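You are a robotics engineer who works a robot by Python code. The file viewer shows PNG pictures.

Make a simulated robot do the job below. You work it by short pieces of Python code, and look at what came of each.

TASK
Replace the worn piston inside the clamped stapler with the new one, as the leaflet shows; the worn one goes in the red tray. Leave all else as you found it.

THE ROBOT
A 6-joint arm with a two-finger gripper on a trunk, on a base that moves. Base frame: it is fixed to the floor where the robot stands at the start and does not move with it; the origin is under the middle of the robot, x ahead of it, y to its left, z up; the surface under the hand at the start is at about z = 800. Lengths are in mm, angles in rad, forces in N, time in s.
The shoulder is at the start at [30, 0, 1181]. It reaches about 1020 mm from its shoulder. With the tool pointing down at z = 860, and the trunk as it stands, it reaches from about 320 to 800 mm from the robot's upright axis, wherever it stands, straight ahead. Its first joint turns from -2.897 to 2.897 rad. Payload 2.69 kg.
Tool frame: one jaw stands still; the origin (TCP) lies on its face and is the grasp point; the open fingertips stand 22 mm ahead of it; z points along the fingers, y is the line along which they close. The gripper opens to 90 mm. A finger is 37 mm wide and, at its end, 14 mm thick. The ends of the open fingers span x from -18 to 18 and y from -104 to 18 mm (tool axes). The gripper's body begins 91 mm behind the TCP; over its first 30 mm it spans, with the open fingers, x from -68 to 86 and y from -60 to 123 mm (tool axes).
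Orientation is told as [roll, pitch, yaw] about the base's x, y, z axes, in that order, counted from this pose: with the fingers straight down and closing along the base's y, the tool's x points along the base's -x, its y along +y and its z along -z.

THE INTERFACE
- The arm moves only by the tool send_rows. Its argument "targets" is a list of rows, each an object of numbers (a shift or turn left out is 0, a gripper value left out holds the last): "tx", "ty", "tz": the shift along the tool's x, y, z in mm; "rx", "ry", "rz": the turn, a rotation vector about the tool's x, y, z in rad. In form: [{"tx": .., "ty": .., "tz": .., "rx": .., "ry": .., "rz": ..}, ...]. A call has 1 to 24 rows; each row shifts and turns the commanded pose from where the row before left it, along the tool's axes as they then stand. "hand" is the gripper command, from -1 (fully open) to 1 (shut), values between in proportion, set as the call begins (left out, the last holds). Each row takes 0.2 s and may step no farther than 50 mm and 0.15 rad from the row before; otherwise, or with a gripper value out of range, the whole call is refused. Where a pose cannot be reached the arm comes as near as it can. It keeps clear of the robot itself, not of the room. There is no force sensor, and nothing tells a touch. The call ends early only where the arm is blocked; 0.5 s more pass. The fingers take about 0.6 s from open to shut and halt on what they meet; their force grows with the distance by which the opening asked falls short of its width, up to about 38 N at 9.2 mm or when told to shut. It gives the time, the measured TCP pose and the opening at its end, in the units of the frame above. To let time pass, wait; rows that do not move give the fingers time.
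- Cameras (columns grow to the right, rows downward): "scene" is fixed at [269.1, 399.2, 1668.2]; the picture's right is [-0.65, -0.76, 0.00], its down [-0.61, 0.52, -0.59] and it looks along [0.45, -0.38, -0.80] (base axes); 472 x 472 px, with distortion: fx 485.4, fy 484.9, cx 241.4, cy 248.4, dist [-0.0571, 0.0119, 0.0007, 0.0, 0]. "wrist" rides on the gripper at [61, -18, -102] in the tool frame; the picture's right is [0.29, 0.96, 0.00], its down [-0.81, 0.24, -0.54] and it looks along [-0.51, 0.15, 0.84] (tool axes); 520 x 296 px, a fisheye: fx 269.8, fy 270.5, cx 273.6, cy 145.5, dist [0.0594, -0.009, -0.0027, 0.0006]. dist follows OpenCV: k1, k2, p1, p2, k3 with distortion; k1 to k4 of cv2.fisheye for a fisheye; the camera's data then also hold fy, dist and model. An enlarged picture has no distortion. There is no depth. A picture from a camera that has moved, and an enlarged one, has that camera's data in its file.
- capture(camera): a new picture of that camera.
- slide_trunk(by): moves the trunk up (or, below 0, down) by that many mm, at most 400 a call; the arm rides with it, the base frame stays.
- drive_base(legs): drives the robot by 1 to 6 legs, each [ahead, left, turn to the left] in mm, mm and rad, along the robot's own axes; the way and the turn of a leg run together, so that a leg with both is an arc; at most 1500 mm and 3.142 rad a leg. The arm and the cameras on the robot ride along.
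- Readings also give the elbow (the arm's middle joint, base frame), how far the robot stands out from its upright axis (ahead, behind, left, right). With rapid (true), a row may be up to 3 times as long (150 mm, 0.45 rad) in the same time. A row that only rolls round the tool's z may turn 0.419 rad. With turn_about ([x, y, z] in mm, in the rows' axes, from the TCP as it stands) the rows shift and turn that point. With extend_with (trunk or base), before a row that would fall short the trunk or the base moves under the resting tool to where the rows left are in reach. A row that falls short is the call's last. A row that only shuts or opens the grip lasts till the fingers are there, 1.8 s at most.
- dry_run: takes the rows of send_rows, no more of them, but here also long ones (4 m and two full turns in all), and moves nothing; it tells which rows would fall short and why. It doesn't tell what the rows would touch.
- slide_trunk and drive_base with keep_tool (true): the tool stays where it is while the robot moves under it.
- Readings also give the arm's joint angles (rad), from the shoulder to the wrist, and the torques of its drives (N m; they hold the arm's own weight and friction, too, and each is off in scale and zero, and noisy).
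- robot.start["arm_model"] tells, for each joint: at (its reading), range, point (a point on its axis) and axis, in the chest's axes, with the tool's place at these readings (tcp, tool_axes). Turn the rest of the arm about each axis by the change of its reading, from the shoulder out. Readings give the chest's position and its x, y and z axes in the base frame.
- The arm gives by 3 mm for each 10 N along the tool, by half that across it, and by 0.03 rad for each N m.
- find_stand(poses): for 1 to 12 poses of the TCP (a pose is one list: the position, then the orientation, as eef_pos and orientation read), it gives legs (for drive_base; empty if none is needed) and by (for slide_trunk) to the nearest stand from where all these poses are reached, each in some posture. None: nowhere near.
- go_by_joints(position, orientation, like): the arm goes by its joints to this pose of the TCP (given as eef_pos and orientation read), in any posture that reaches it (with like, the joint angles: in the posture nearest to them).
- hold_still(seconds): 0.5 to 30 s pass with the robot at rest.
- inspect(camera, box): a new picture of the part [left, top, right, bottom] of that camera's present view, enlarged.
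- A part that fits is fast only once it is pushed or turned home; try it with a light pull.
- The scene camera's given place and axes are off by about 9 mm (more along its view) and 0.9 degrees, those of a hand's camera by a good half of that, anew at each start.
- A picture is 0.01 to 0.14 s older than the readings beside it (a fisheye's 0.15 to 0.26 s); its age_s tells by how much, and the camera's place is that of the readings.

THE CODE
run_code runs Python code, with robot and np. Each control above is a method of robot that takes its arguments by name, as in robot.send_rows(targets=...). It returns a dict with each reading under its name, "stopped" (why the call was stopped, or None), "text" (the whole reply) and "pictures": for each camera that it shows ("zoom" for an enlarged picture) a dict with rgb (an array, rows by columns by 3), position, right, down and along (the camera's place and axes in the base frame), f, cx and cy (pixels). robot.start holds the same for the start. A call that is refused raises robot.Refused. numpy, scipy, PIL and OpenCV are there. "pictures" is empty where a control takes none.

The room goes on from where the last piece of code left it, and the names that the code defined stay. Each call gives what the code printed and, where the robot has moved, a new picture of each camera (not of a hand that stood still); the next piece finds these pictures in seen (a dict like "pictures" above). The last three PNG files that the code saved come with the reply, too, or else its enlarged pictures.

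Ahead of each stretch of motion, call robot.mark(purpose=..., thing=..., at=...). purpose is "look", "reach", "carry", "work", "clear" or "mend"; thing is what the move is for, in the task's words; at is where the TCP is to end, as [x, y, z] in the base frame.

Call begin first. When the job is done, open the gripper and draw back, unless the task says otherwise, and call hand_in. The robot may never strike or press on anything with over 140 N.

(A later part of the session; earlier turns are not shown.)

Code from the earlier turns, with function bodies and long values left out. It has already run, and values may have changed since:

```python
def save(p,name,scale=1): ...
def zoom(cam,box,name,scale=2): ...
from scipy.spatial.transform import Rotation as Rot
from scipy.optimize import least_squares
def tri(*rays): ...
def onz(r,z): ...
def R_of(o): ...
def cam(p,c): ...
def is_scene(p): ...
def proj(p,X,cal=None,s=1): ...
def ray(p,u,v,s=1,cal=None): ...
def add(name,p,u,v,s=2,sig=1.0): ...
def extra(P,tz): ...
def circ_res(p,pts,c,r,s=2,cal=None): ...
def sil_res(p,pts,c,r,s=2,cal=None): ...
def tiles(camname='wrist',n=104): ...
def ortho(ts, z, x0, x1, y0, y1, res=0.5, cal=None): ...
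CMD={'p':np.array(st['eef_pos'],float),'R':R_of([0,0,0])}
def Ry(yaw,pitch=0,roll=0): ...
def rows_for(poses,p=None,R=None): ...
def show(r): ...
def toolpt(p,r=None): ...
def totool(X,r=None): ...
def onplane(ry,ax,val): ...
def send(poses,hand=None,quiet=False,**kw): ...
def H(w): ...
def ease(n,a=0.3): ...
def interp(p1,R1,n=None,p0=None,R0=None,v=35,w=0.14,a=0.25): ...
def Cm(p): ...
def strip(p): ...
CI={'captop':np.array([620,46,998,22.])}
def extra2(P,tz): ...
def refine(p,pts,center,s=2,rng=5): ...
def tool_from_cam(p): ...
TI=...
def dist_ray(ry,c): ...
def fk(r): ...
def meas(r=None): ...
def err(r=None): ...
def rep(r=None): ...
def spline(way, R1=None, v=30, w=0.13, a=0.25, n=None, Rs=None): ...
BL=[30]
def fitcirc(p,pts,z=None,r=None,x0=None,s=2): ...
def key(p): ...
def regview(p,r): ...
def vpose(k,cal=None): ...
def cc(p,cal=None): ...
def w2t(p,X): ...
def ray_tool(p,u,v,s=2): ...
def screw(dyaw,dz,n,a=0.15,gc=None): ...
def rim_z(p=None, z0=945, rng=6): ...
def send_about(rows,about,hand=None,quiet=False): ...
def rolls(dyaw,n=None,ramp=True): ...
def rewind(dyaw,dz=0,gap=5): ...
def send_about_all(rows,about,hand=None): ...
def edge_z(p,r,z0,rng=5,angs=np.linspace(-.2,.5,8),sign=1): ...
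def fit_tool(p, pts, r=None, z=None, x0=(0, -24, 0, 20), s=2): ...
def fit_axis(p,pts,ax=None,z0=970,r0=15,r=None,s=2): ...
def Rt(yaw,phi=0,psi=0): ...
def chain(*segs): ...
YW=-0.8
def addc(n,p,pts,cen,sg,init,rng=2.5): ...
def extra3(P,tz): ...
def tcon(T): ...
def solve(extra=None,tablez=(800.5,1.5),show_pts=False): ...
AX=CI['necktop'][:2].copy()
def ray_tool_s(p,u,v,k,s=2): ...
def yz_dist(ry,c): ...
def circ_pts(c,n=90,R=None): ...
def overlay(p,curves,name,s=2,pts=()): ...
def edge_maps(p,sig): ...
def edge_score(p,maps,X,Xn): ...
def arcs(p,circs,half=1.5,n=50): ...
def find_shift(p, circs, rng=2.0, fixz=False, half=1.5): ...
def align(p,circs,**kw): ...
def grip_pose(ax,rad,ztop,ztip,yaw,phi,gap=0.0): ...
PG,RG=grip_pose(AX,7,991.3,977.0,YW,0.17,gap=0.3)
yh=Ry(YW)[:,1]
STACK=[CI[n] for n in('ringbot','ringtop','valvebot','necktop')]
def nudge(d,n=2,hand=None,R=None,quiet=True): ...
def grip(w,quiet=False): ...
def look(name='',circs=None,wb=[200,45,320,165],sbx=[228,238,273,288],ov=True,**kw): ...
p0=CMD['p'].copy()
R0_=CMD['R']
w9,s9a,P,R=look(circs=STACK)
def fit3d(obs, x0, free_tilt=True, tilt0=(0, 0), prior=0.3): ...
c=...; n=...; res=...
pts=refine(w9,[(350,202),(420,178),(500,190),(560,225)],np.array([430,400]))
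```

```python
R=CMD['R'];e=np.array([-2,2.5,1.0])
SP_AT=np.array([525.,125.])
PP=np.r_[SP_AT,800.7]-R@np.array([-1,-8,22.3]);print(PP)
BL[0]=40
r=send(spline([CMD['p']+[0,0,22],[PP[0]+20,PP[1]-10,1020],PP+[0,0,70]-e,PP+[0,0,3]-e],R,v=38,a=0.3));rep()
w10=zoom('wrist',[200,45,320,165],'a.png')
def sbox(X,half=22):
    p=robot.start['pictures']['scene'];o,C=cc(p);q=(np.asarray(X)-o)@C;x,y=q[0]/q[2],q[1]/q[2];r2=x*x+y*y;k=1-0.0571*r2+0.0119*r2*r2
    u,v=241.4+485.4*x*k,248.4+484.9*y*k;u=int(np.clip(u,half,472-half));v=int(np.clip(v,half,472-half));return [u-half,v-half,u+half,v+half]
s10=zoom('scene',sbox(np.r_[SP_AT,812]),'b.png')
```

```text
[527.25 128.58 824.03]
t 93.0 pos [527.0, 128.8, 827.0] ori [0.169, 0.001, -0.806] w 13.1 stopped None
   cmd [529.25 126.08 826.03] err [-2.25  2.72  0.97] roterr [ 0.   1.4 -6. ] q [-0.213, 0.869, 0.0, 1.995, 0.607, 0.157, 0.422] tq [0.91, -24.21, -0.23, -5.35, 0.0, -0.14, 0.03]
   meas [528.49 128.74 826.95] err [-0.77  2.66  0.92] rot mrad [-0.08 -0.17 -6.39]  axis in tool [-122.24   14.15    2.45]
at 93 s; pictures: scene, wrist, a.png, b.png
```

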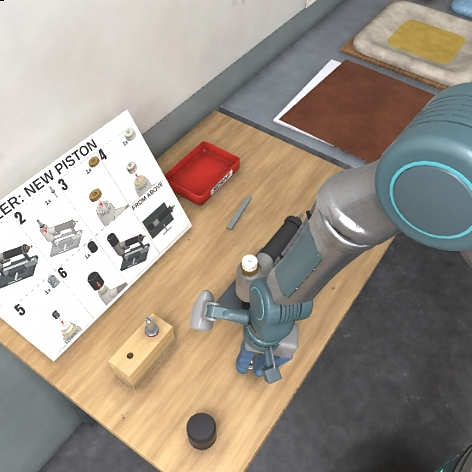

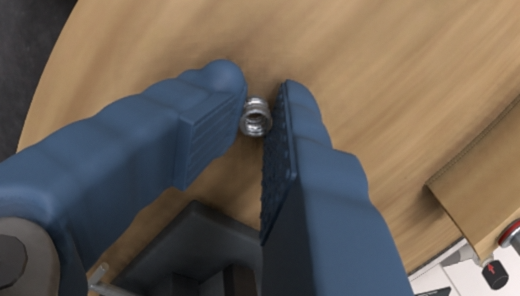

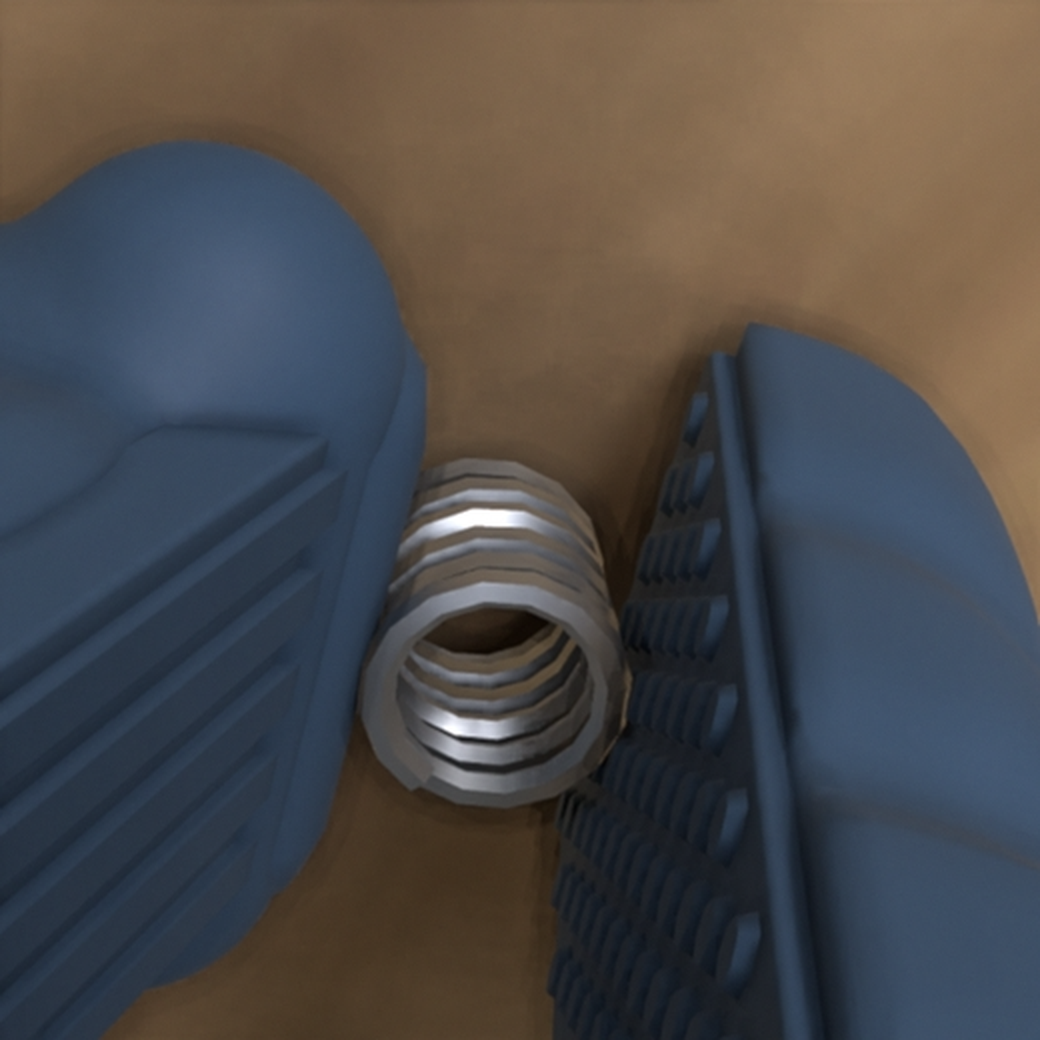

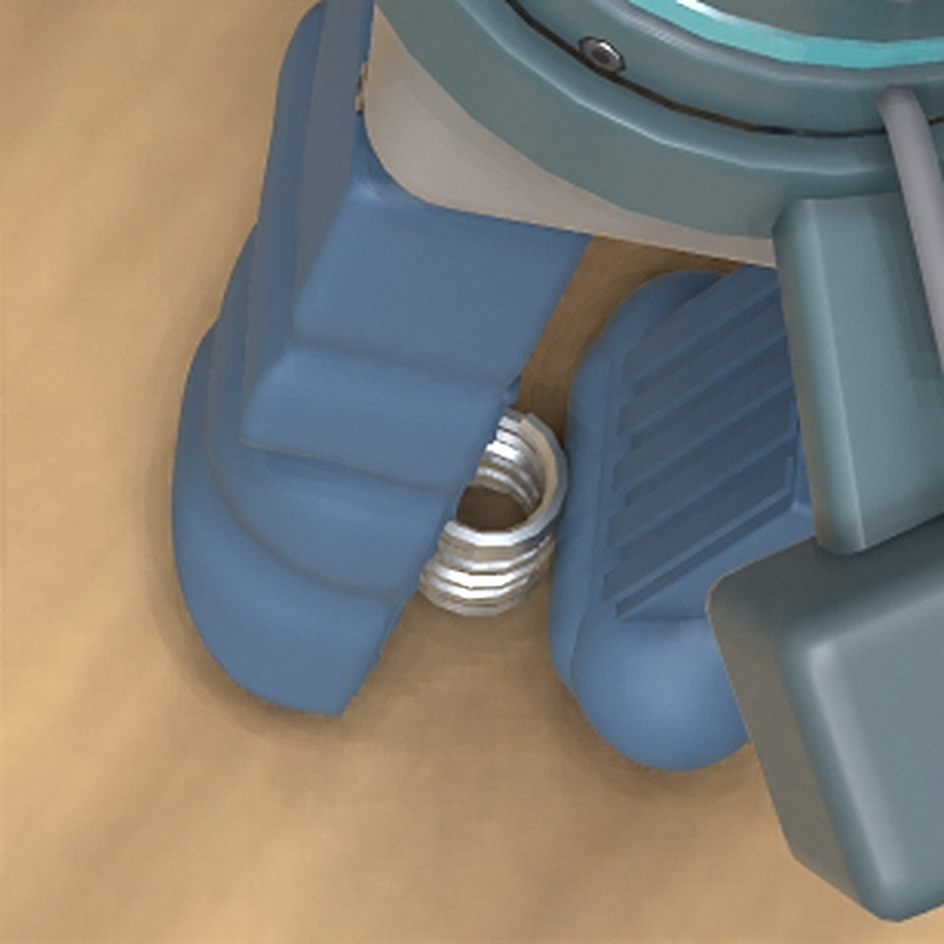

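```python
r=nudge([0,0,-3.3],2);rep()
robot.mark(purpose='clear',thing='spring',at=[529,131,860])
r=grip(24);rep()
w11=zoom('wrist',[200,45,320,165],'a.png');s11=zoom('scene',sbox(np.r_[SP_AT,812]),'b.png')
```

```text
meas [528.46 128.95 823.68] err [-0.8   2.87  0.94] rot mrad [-0.37  0.76 -3.75]  axis in tool [-122.45   13.72    2.31]
t 94.2 pos [527.4, 128.3, 823.5] ori [0.167, 0.002, -0.803] w 24.0 stopped None
   cmd [529.25 126.08 822.73] err [-1.85  2.22  0.77] roterr [-0.7  3.5 -3. ] q [-0.211, 0.88, 0.0, 1.99, 0.614, 0.155, 0.412] tq [1.45, -24.3, -0.24, -5.34, -0.02, -0.05, 0.0]
   meas [527.56 129.78 823.49] err [-1.69  3.7   0.76] rot mrad [-0.83  2.17 -3.74]  axis in tool [-123.66   13.81    2.23]
at 94 s; pictures: scene, wrist, a.png, b.png
```

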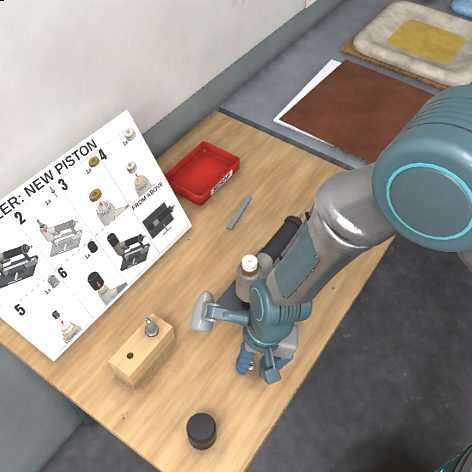

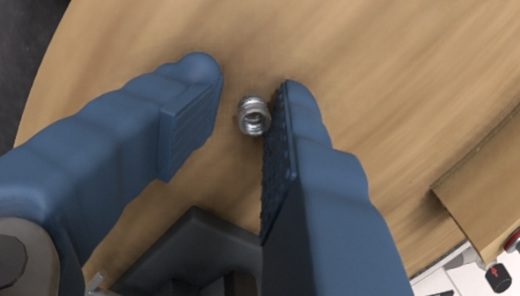

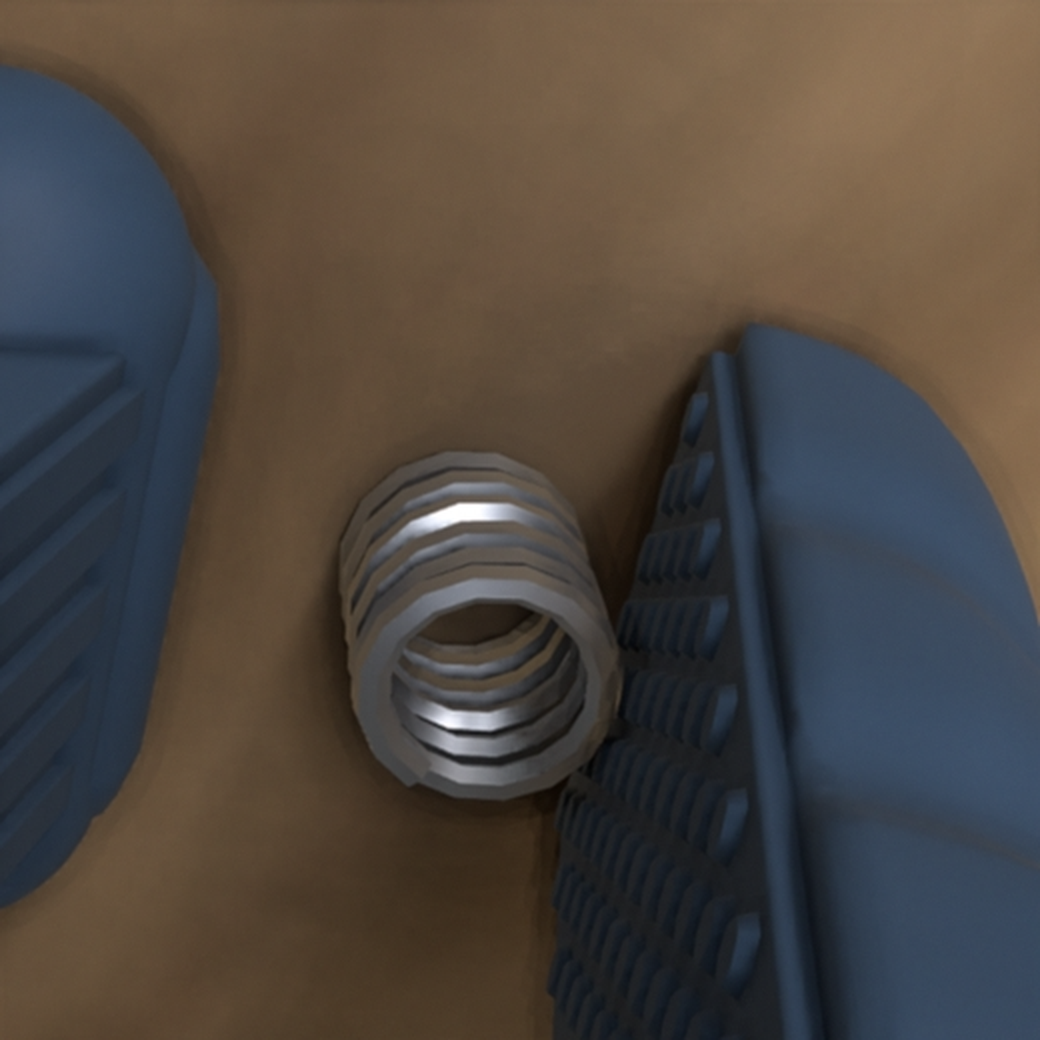

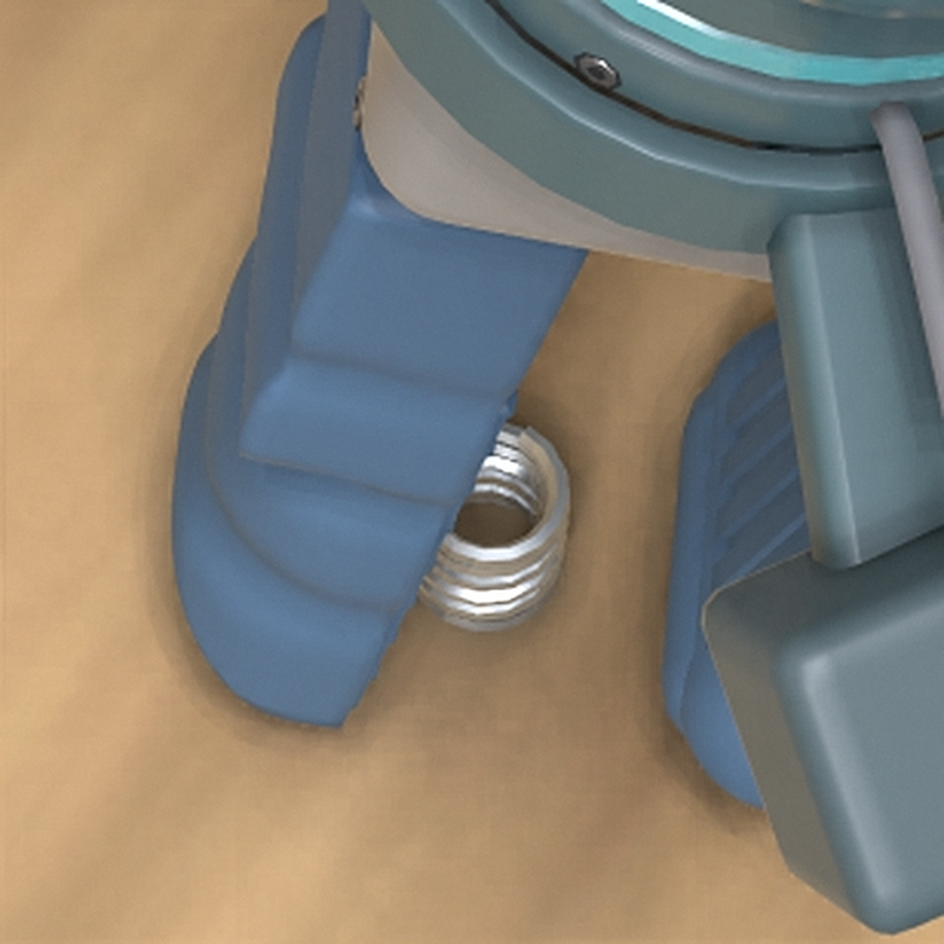

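```python
SPARK=dict(cmd=CMD['p'].copy(),R=CMD['R'].copy(),w=w11)
cc(w11);c,res=fitcirc(w11,refine(w11,[(391,688),(425,620),(490,599),(560,625),(586,690),(555,748),(490,766)],np.array([488,683])),z=815.7,r=5.09);print('spring at',c,res);SPARK['c']=c
VAX=np.array([624.1,50.46]);e=np.array([-2.3,2.7,0.8])
PG,RG=grip_pose(VAX,14,975.6,963.0,YW,0.09,gap=0.0);print(PG)
robot.mark(purpose='reach',thing='valve',at=PG.round().tolist())
p0=CMD['p'].copy();BL[0]=35
ps=chain(lambda:[(p0+yh*1.5+[0,0,2],CMD['R']),(p0+yh*2.5+[0,0,12],CMD['R'])],
 lambda:spline([p0+yh*3+[0,0,100],[560,100,1030],PG+yh*4+[0,0,55]-e,PG+yh*2.5+[0,0,2]-e],RG,v=38,a=0.3))
r=send(ps,hand=H(41))
STK2=[CI[n] for n in('ringbot','ringtop','necktop')]
w12,s12,P,R=look(circs=STK2,wb=[165,40,305,180]);print('to go',PG-P,(PG-P)@Ry(YW))
```

```text
spring at [523.79 125.75 815.7    5.09] [ 0.01  0.12 -0.04 -0.17  0.12  0.1  -0.65]
[632.92  59.03 985.54]
t 97.7 pos [635.0, 59.1, 987.1] ori [0.092, 0.002, -0.803] w 41.3 stopped None
   cmd [637.02  58.07 986.74] err [-2.02  1.03  0.36] roterr [ 2.8 -0.  -3. ] q [-0.075, 0.709, 0.0, 1.644, 0.089, 0.717, 0.813] tq [1.33, -26.12, 0.15, -9.19, -0.03, -0.13, 0.1]
   aligned by [ 1.05 -0.07 -0.75]
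   pose [635.6   59.76 986.96] err [-1.41  1.69  0.22] rot [ 1.63  0.31 -3.64]
to go [-2.68 -0.73 -1.42] [ 1.34 -2.43  1.42]
at 98 s; pictures: scene, wrist, a.png, b.png
```

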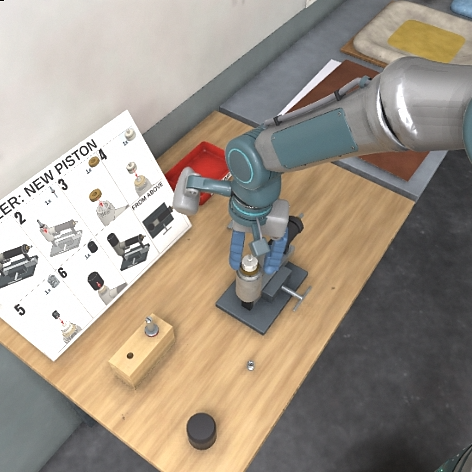

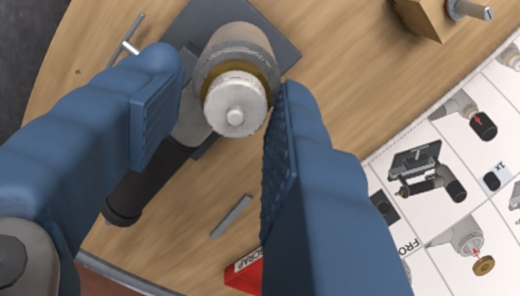

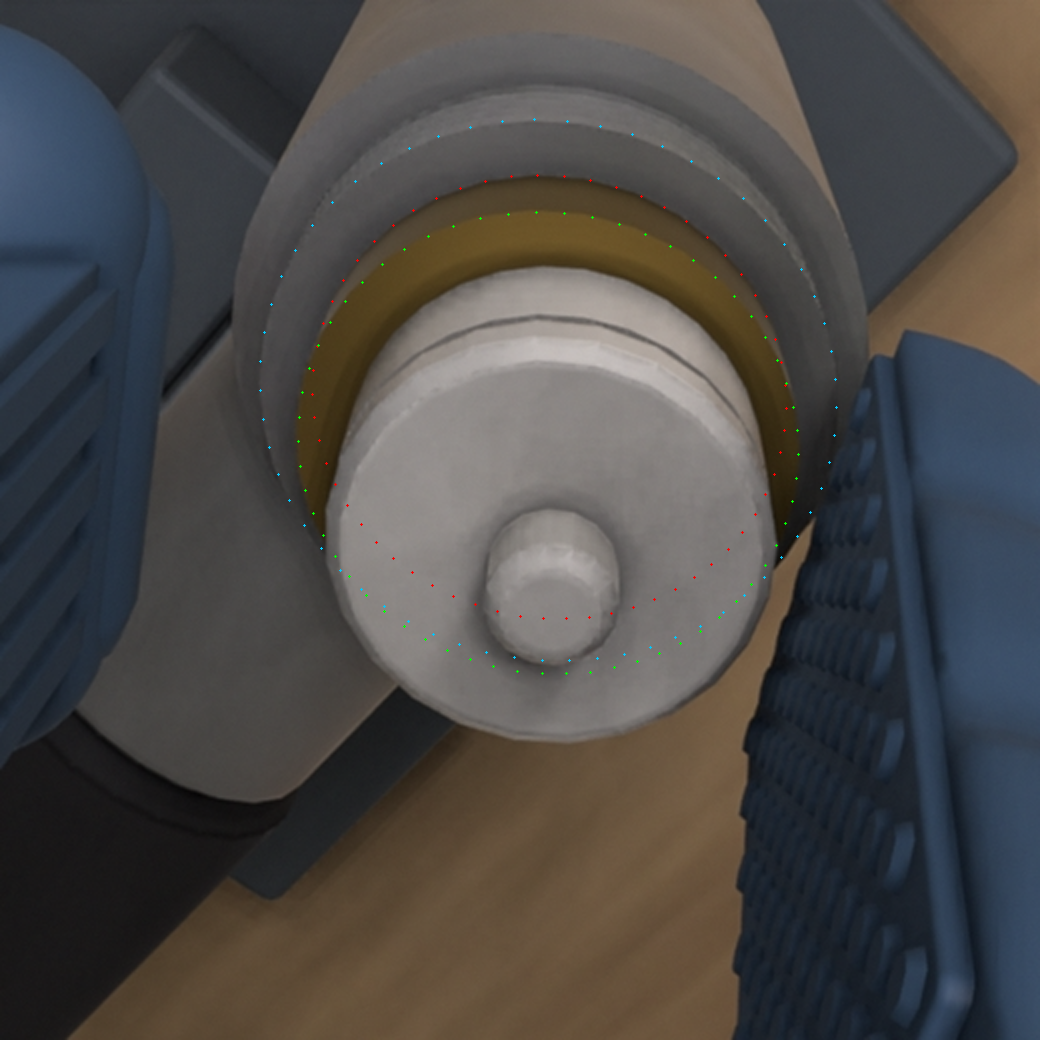

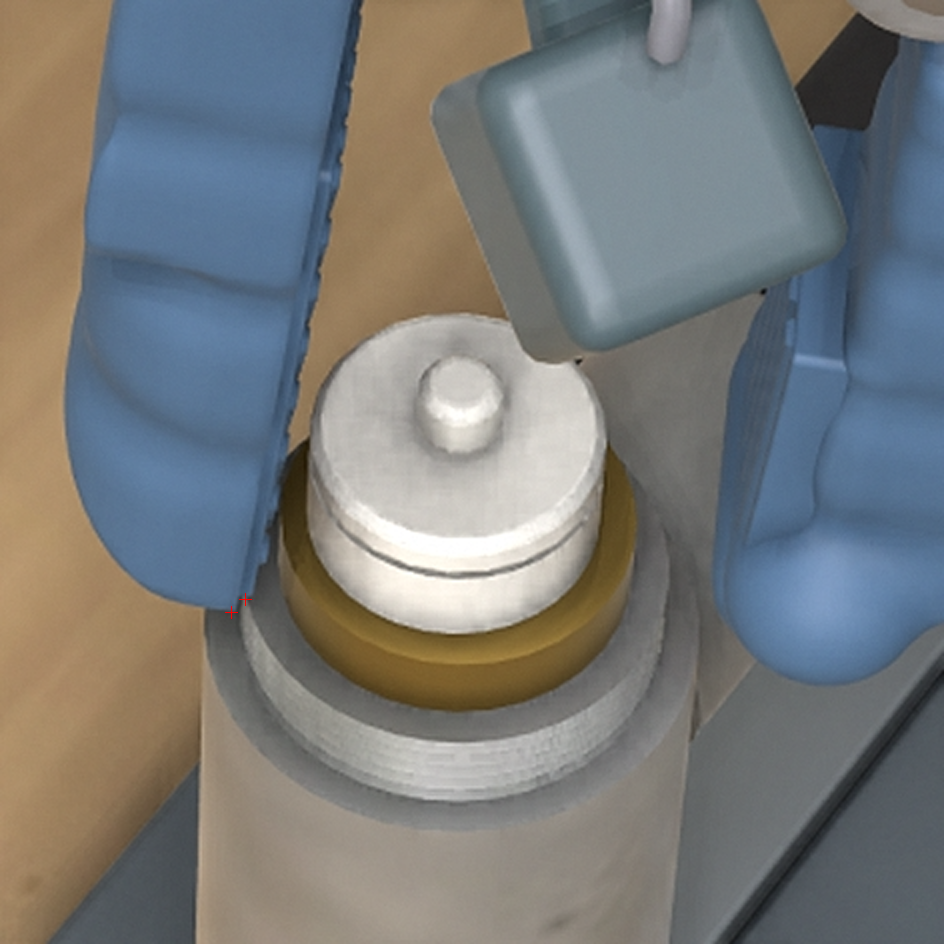

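```python
r=nudge(PG-P+[0.2,0.2,0.2],2)
r=grip(24)
w13,s13,P,R=look(circs=STK2,wb=[165,40,305,180]);print('to go',PG-P,(PG-P)@Ry(YW))
VAL=dict(cmd=CMD['p'].copy(),P=P.copy(),R=R.copy())
```

```text
t 99.0 pos [633.3, 58.6, 986.1] ori [0.089, 0.002, -0.803] w 26.9 stopped None
   cmd [634.54  57.54 985.52] err [-1.24  1.06  0.58] roterr [ 0.7  2.1 -3. ] q [-0.075, 0.707, 0.0, 1.653, 0.089, 0.712, 0.813] tq [1.05, -25.62, -0.01, -9.08, 0.01, -0.16, 0.09]
   aligned by [-0.27  0.9   1.  ]
   pose [632.78  59.54 987.56] err [-1.75  2.    2.05] rot [-0.51  1.48 -5.01]
to go [ 0.14 -0.51 -2.03] [-0.46 -0.25  2.03]
at 99 s; pictures: scene, wrist, a.png, b.png
```

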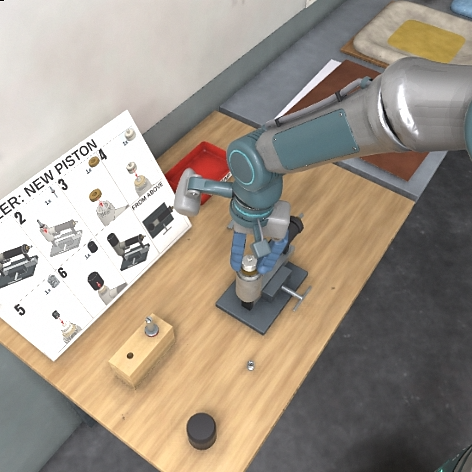

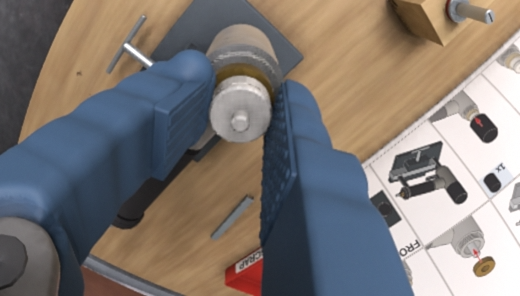

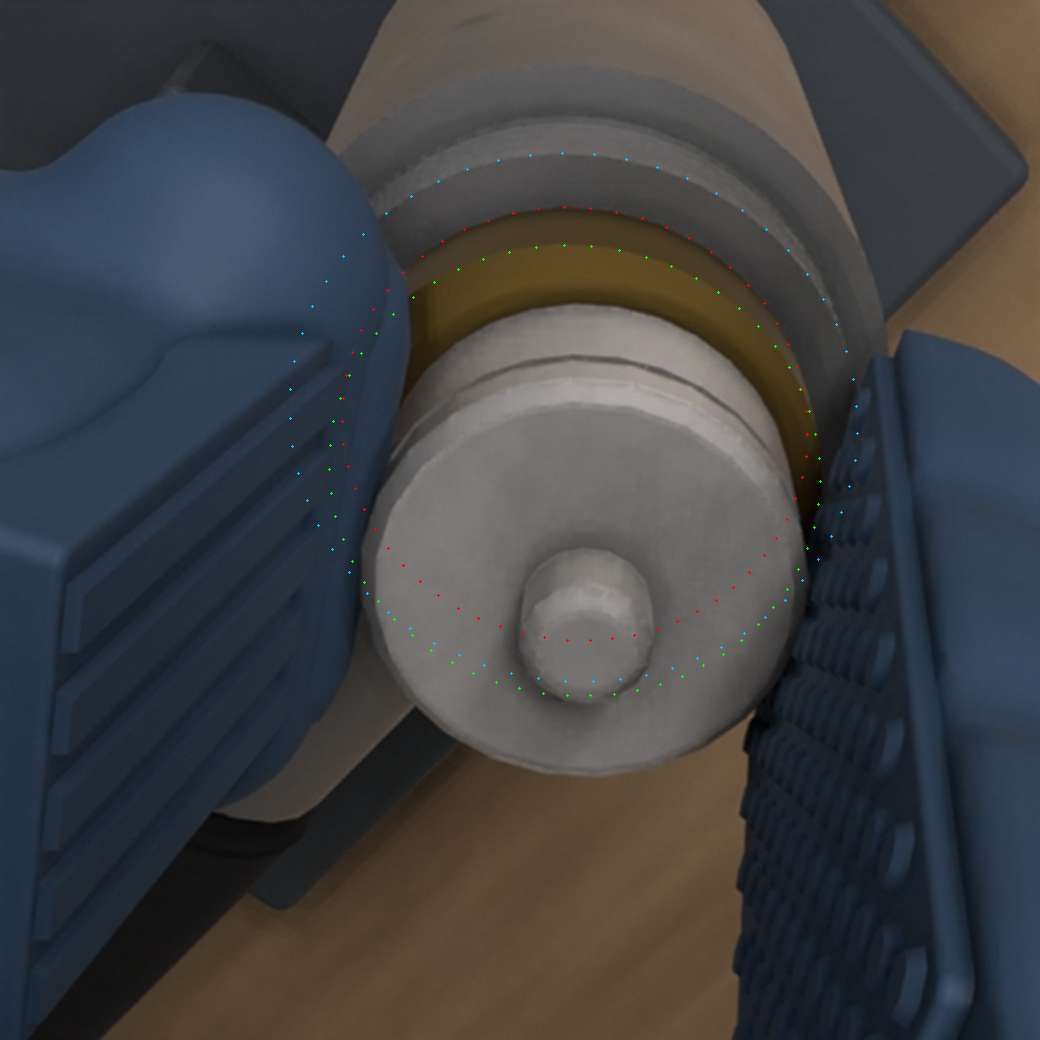

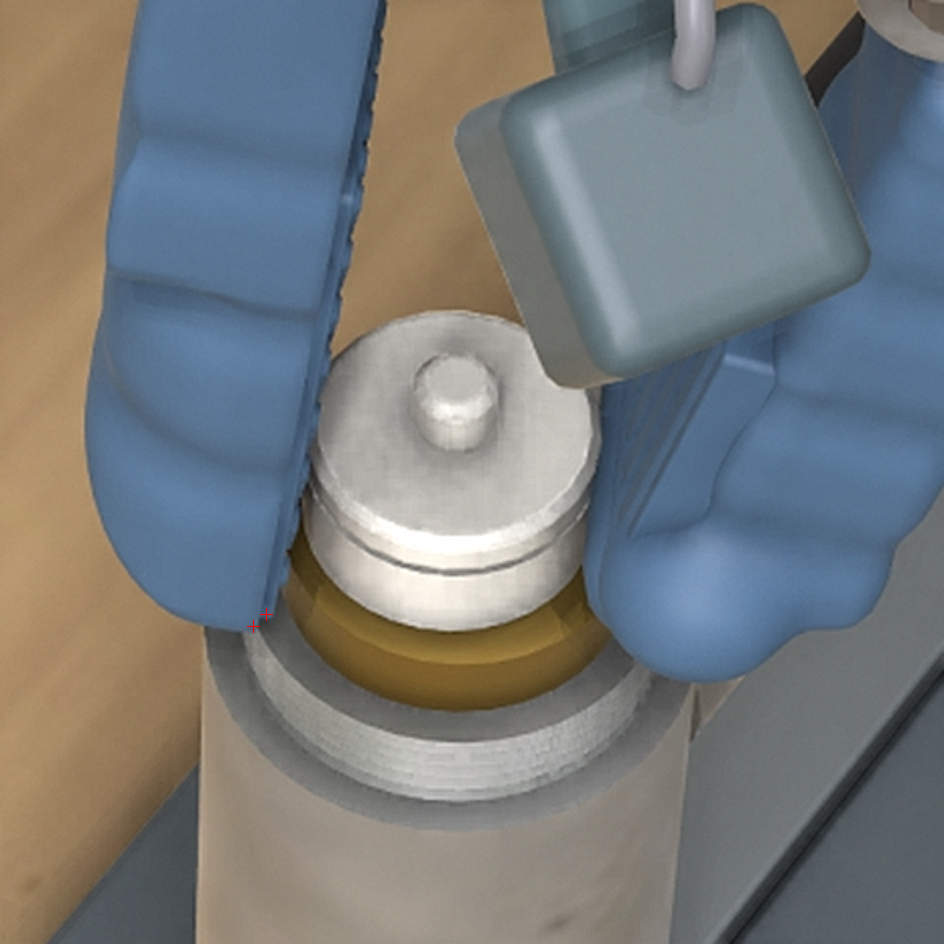

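```python
robot.mark(purpose='carry',thing='valve',at=[489,184,824])
p0=CMD['p'].copy();R0_=CMD['R']
r=send([(p0+[0,0,z],R0_) for z in (1.5,4.5,9,15,22,28)])
w14,s14,P,R=look(circs=STK2,wb=[165,20,305,160],sbx=[226,234,276,288])
```

```text
t 100.7 pos [631.4, 60.0, 1013.9] ori [0.089, 0.002, -0.803] w 26.9 stopped None
   cmd [ 634.54   57.54 1013.52] err [-3.14  2.46  0.38] roterr [ 0.7  2.1 -3. ] q [-0.077, 0.663, 0.0, 1.646, 0.084, 0.763, 0.822] tq [1.94, -25.87, -0.08, -9.96, -0.02, 0.03, 0.0]
   aligned by [-0.59  0.8  -0.14]
   pose [ 631.33   60.68 1013.78] err [-3.21  3.14  0.26] rot [ 0.31  2.97 -2.97]
at 101 s; pictures: scene, wrist, a.png, b.png
```

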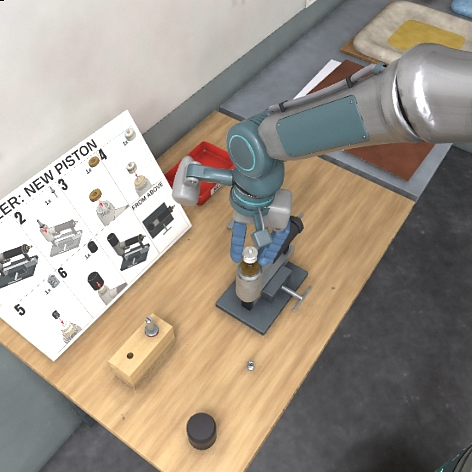

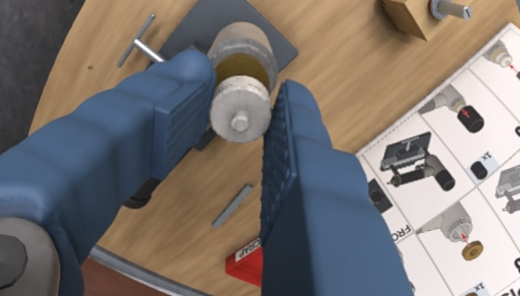

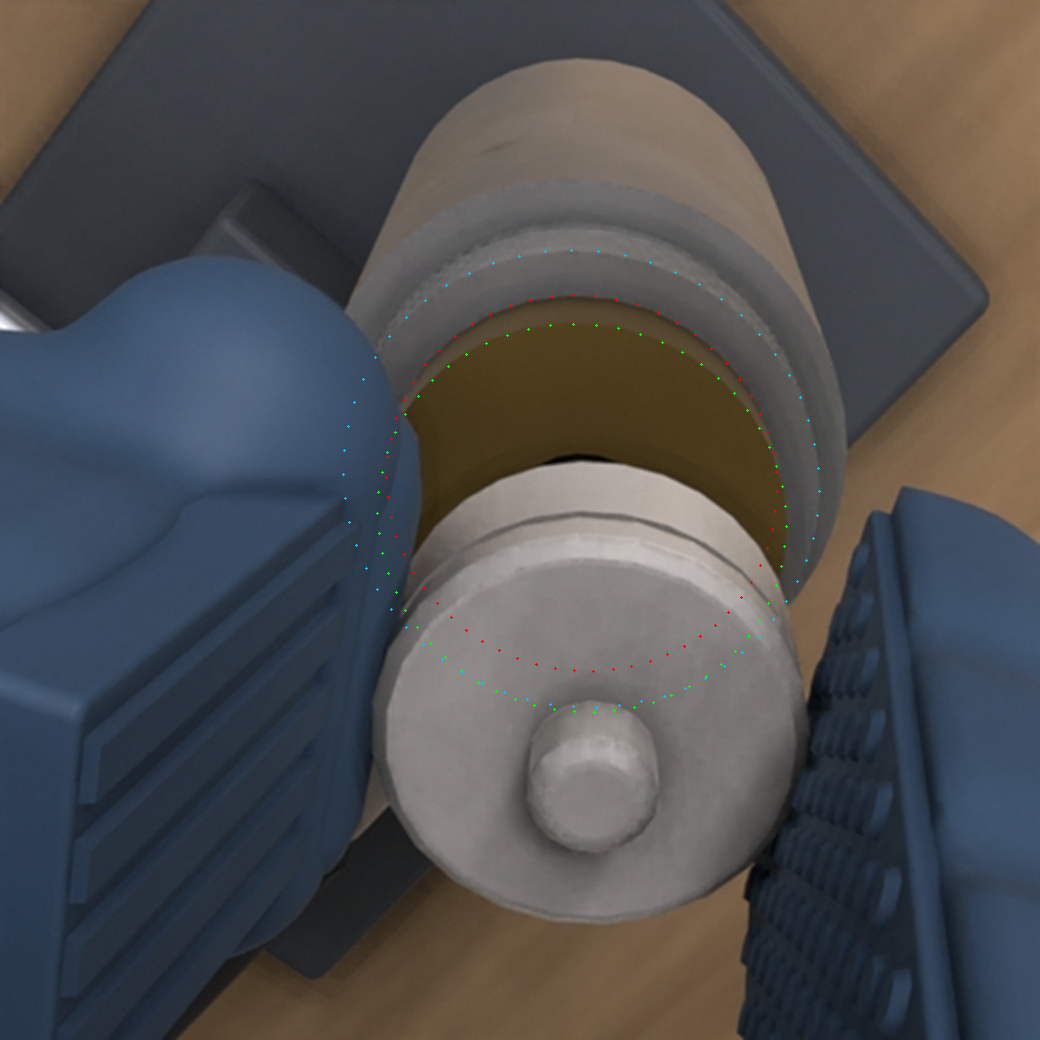

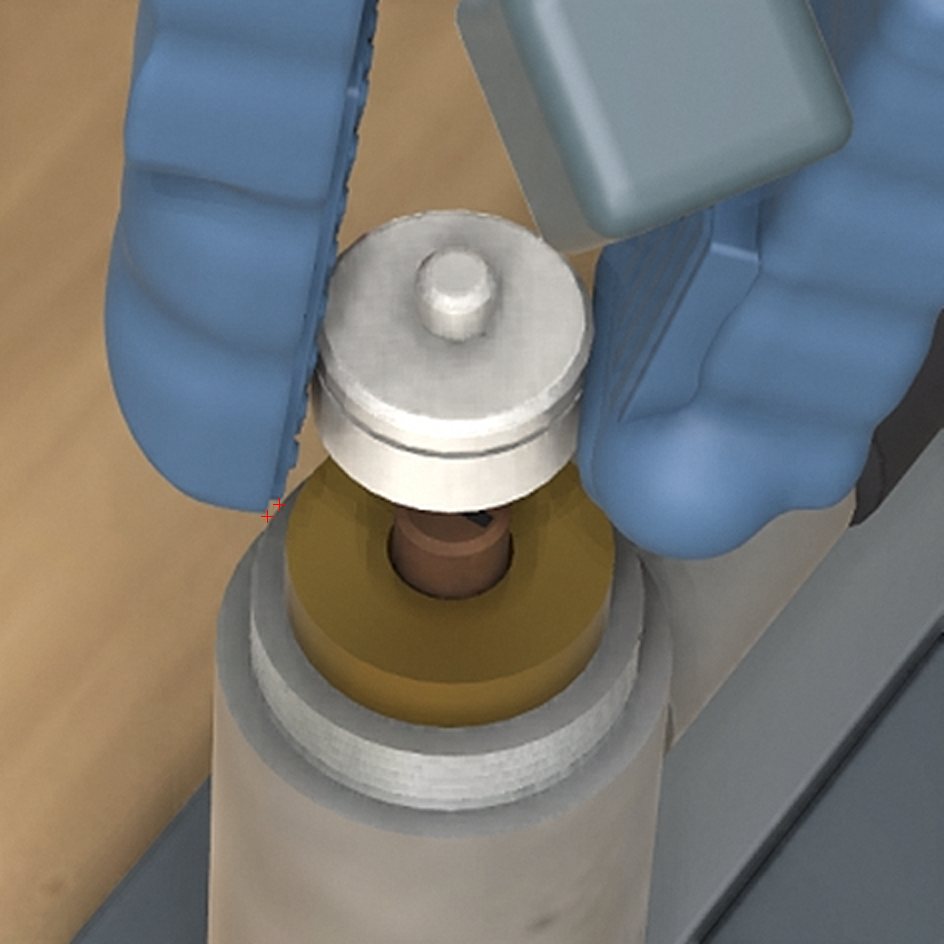

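```python
R=CMD['R'];e=np.array([-1.8,2.8,0.9])
VA_AT=np.array([480.,177.])
PP=np.r_[VA_AT+(VAL['P'][:2]-np.array([624.5,50.8])),824.8];print(PP)
BL[0]=40
ps=spline([CMD['p']+[-15,15,8],[PP[0]+20,PP[1]-15,1000],PP+[0,0,70]-e,PP+[0,0,3]-e],R,v=38,a=0.3)
print(robot.dry_run(targets=rows_for(ps))['text'])
r=send(ps);rep()
P,_=meas();r=nudge([0,0,PP[2]-0.6-P[2]],2);rep()
w15=zoom('wrist',[165,40,305,180],'a.png');s15=zoom('scene',sbox(np.r_[VA_AT,812]),'b.png')
```

```text
[488.28 185.74 824.8 ]
every row is in reach
t 103.7 pos [486.7, 185.0, 826.2] ori [0.089, 0.0, -0.803] w 26.9 stopped None
   cmd [490.08 182.94 826.9 ] err [-3.38  2.06 -0.7 ] roterr [-0.7  0.7 -3. ] q [-0.37, 0.859, 0.0, 2.014, 0.188, 0.187, 0.988] tq [1.86, -23.87, -0.28, -5.5, 0.01, -0.01, 0.04]
   meas [486.17 185.8  827.05] err [-3.92  2.86  0.15] rot mrad [-1.65  2.42 -4.3 ]  axis in tool [-192.72    5.01    0.34]
   meas [487.89 186.04 824.59] err [-2.19  3.11  0.54] rot mrad [-1.05  2.78 -4.53]  axis in tool [-191.7     3.66    0.09]
at 105 s; pictures: scene, wrist, a.png, b.png
```

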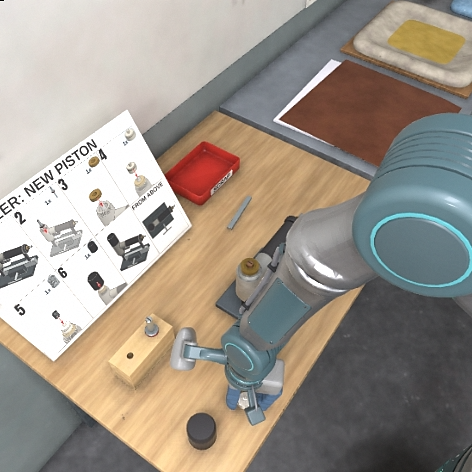

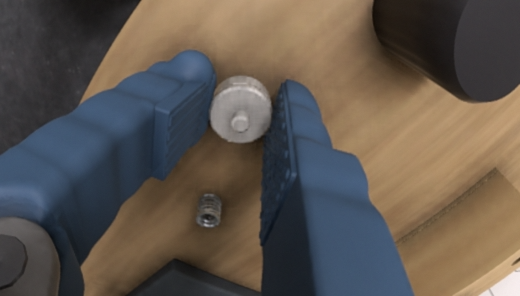

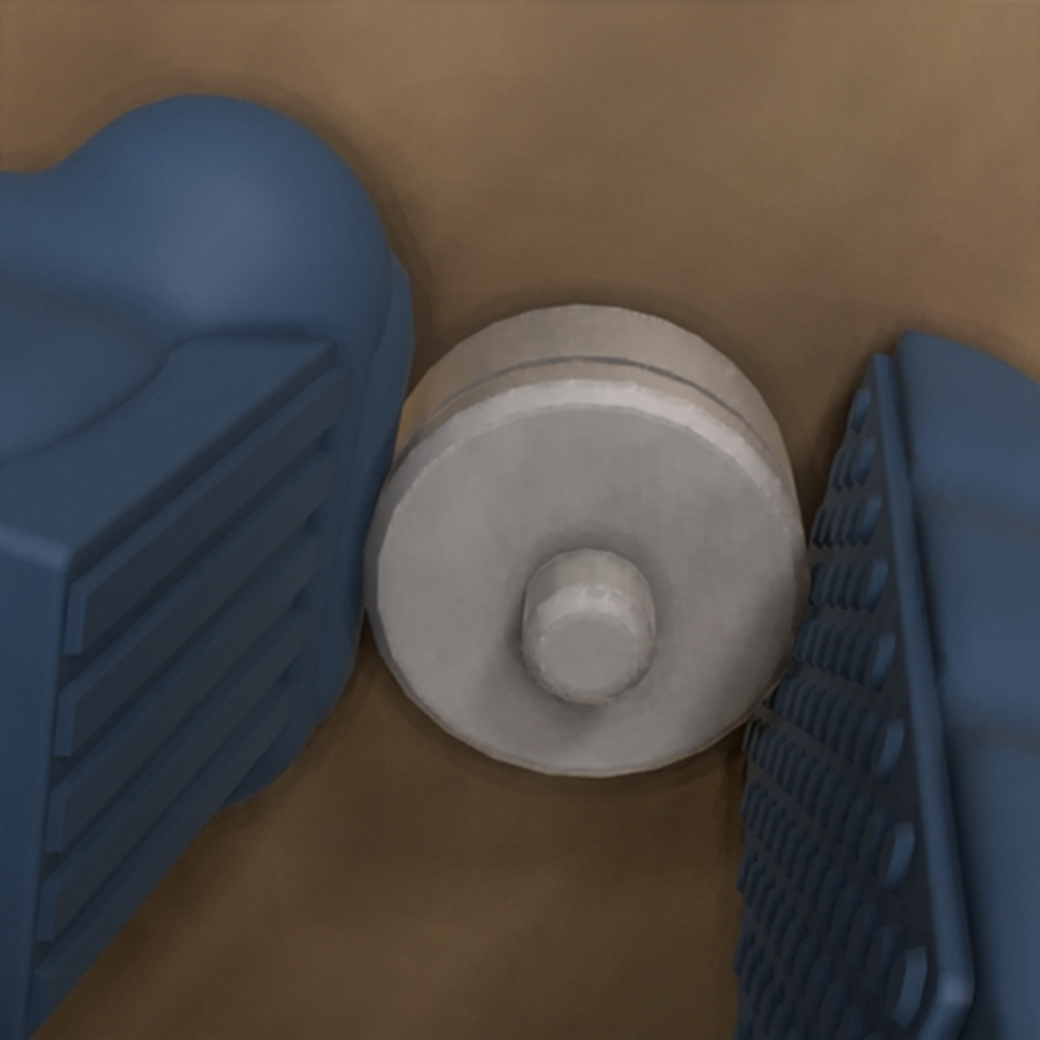

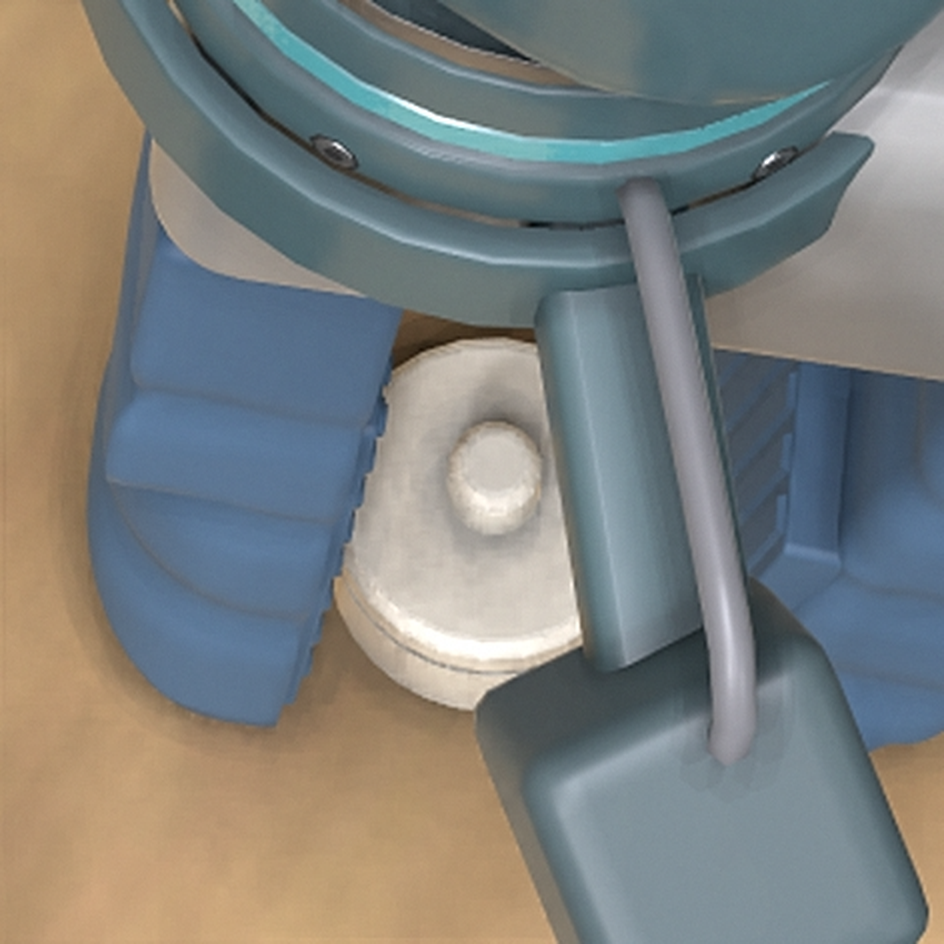

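```python
robot.mark(purpose='clear',thing='valve',at=[490,188,860])
r=grip(42);rep()
w16=zoom('wrist',[165,40,305,180],'a.png');cc(w16)
VPARK=dict(cmd=CMD['p'].copy(),R=CMD['R'].copy(),w=w16,meas=meas()[0])
s16=zoom('scene',[232,248,266,286],'b.png')
```

```text
t 105.1 pos [488.3, 185.9, 824.3] ori [0.087, 0.002, -0.803] w 41.7 stopped None
   cmd [490.08 182.94 824.05] err [-1.78  2.96  0.25] roterr [-0.7  3.5 -3. ] q [-0.37, 0.867, 0.0, 2.007, 0.185, 0.188, 0.991] tq [1.34, -24.31, 0.26, -4.8, -0.05, -0.13, 0.06]
   meas [488.16 186.05 824.16] err [-1.93  3.11  0.11] rot mrad [-1.78  3.54 -4.4 ]  axis in tool [-191.52    3.44    0.07]
at 105 s; pictures: scene, wrist, a.png, b.png
```

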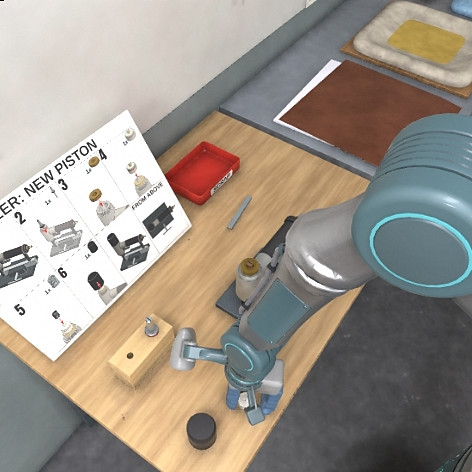

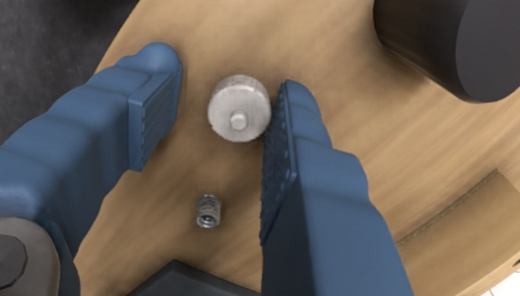

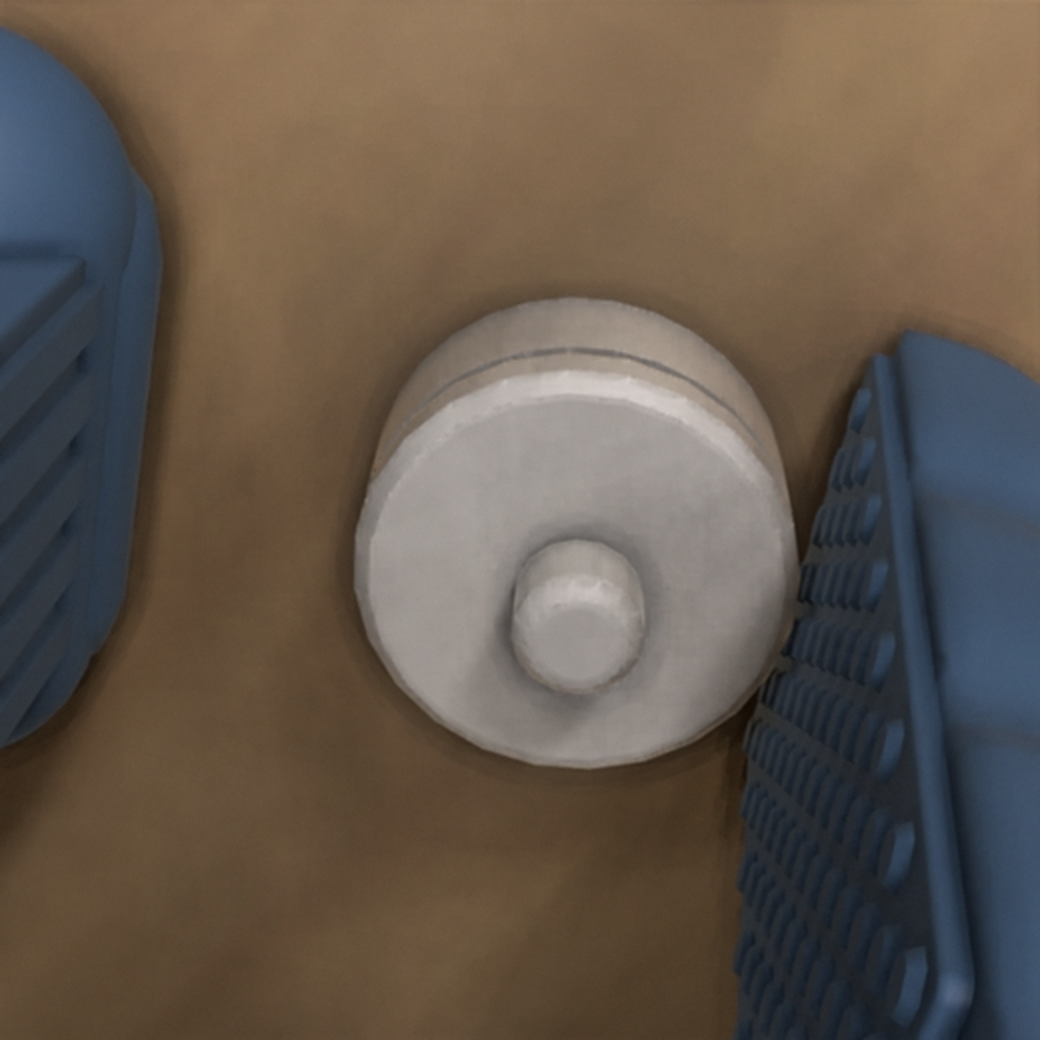

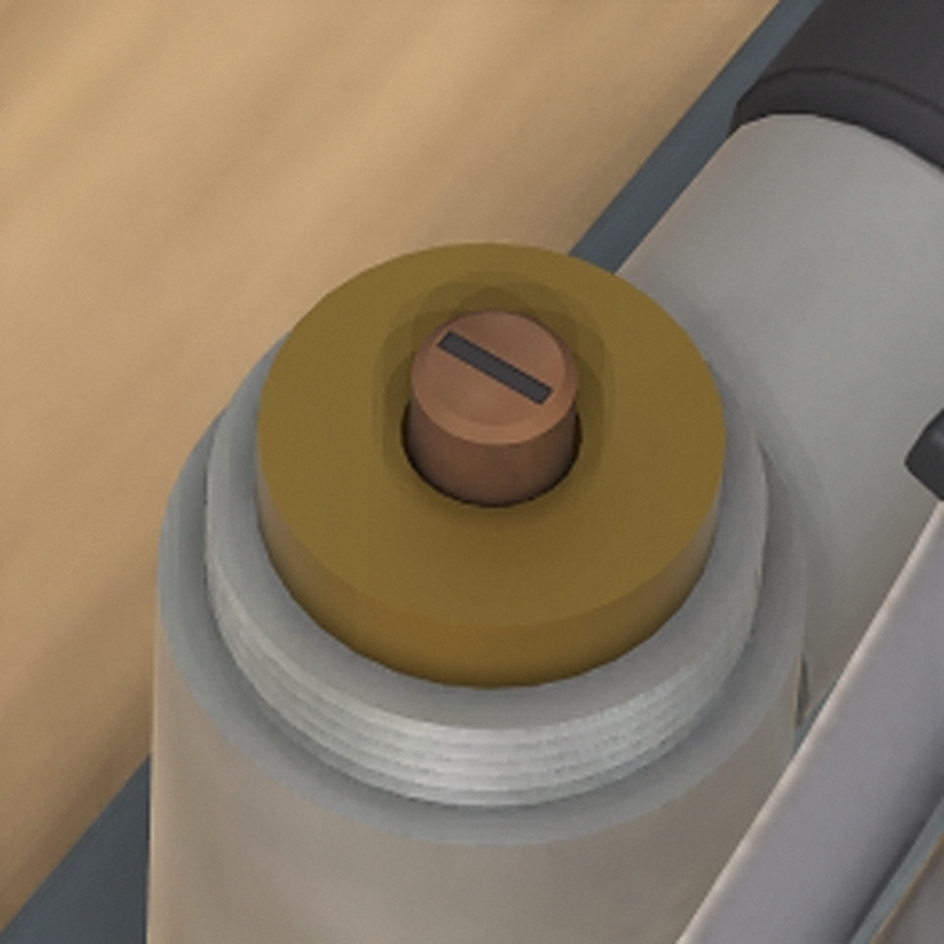

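```python
c,res=fitcirc(w16,refine(w16,[(430,355),(500,311),(575,297),(660,316),(730,367)],np.array([575,510])),z=800.7,r=14.0,x0=[480,177,800,14]);print('valve at',c,res);VPARK['c']=c
print('stem top',fit_axis(s16,[(425,368),(495,425),(565,372),(495,313),(445,410),(545,330)],z0=970,r0=5),'stem',sil_res(s16,[(411,400),(577,400)],AX,0),'ring hole',fit_axis(s16,[(402,432),(425,483),(492,507),(560,483),(582,437)],z0=962,r0=6.5))
a=onz(ray(s16,444,338,2),970.5);b=onz(ray(s16,547,397,2),970.5);print((a+b)/2,np.degrees(np.arctan2(*(a-b)[1::-1])),np.linalg.norm(a-b))
c,res=fitcirc(s16,refine(s16,[(258,430),(300,320),(400,255),(490,242),(600,266),(690,338),(726,440)],np.array([492,432])),z=962.4,r=17);print('ring',c,res)
FY=1.2;e=np.array([-2.0,2.2,0.6])
PG,RG=grip_pose(AX,17,962.2,954.6,YW,0.14,gap=0.0);print(PG)
robot.mark(purpose='reach',thing='ring',at=PG.round().tolist())
p0=CMD['p'].copy();BL[0]=35
ps=chain(lambda:[(p0+yh*1.5+[0,0,2],CMD['R']),(p0+yh*2.5+[0,0,14],CMD['R'])],
 lambda:spline([p0+yh*3+[0,0,100],[565,110,1020],PG+yh*4+[0,0,55]-e,PG+yh*2.5+[0,0,2.5]-e],RG,v=38,a=0.3))
r=send(ps,hand=H(48))
w17,s17,P,R=look(circs=STK2,wb=[150,30,310,190],sbx=[224,240,276,292]);print('to go',PG-P,(PG-P)@Ry(YW))
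```

```text
valve at [479.01 177.18 800.7   14.  ] [-0.02 -0.01  0.03  0.02 -0.03]
stem top (array([970.3 ,   5.05]), np.float64(0.12)) stem [5.93 6.07] ring hole (array([962.29,   6.56]), np.float64(0.09))
[623.37  50.49 970.5 ] 15.555573004554393 8.97939159619033
ring [623.45  50.48 962.4   17.  ] [ 0.02 -0.    0.02  0.01 -0.02 -0.02  0.06]
[633.29  60.01 976.91]
t 108.7 pos [635.0, 59.8, 979.1] ori [0.14, 0.003, -0.804] w 47.9 stopped None
   cmd [637.09  59.55 978.81] err [-2.09  0.25  0.29] roterr [ 2.2  2.1 -4. ] q [-0.063, 0.705, 0.0, 1.684, 0.152, 0.648, 0.752] tq [1.23, -25.16, -0.26, -8.98, 0.11, -0.16, 0.04]
   aligned by [0.33 0.38 0.45]
   pose [635.08  60.8  980.55] err [-2.01  1.25  1.74] rot [ 0.94  2.24 -4.9 ]
to go [-1.78 -0.8  -3.64] [ 0.67 -1.83  3.64]
at 109 s; pictures: scene, wrist, a.png, b.png
```

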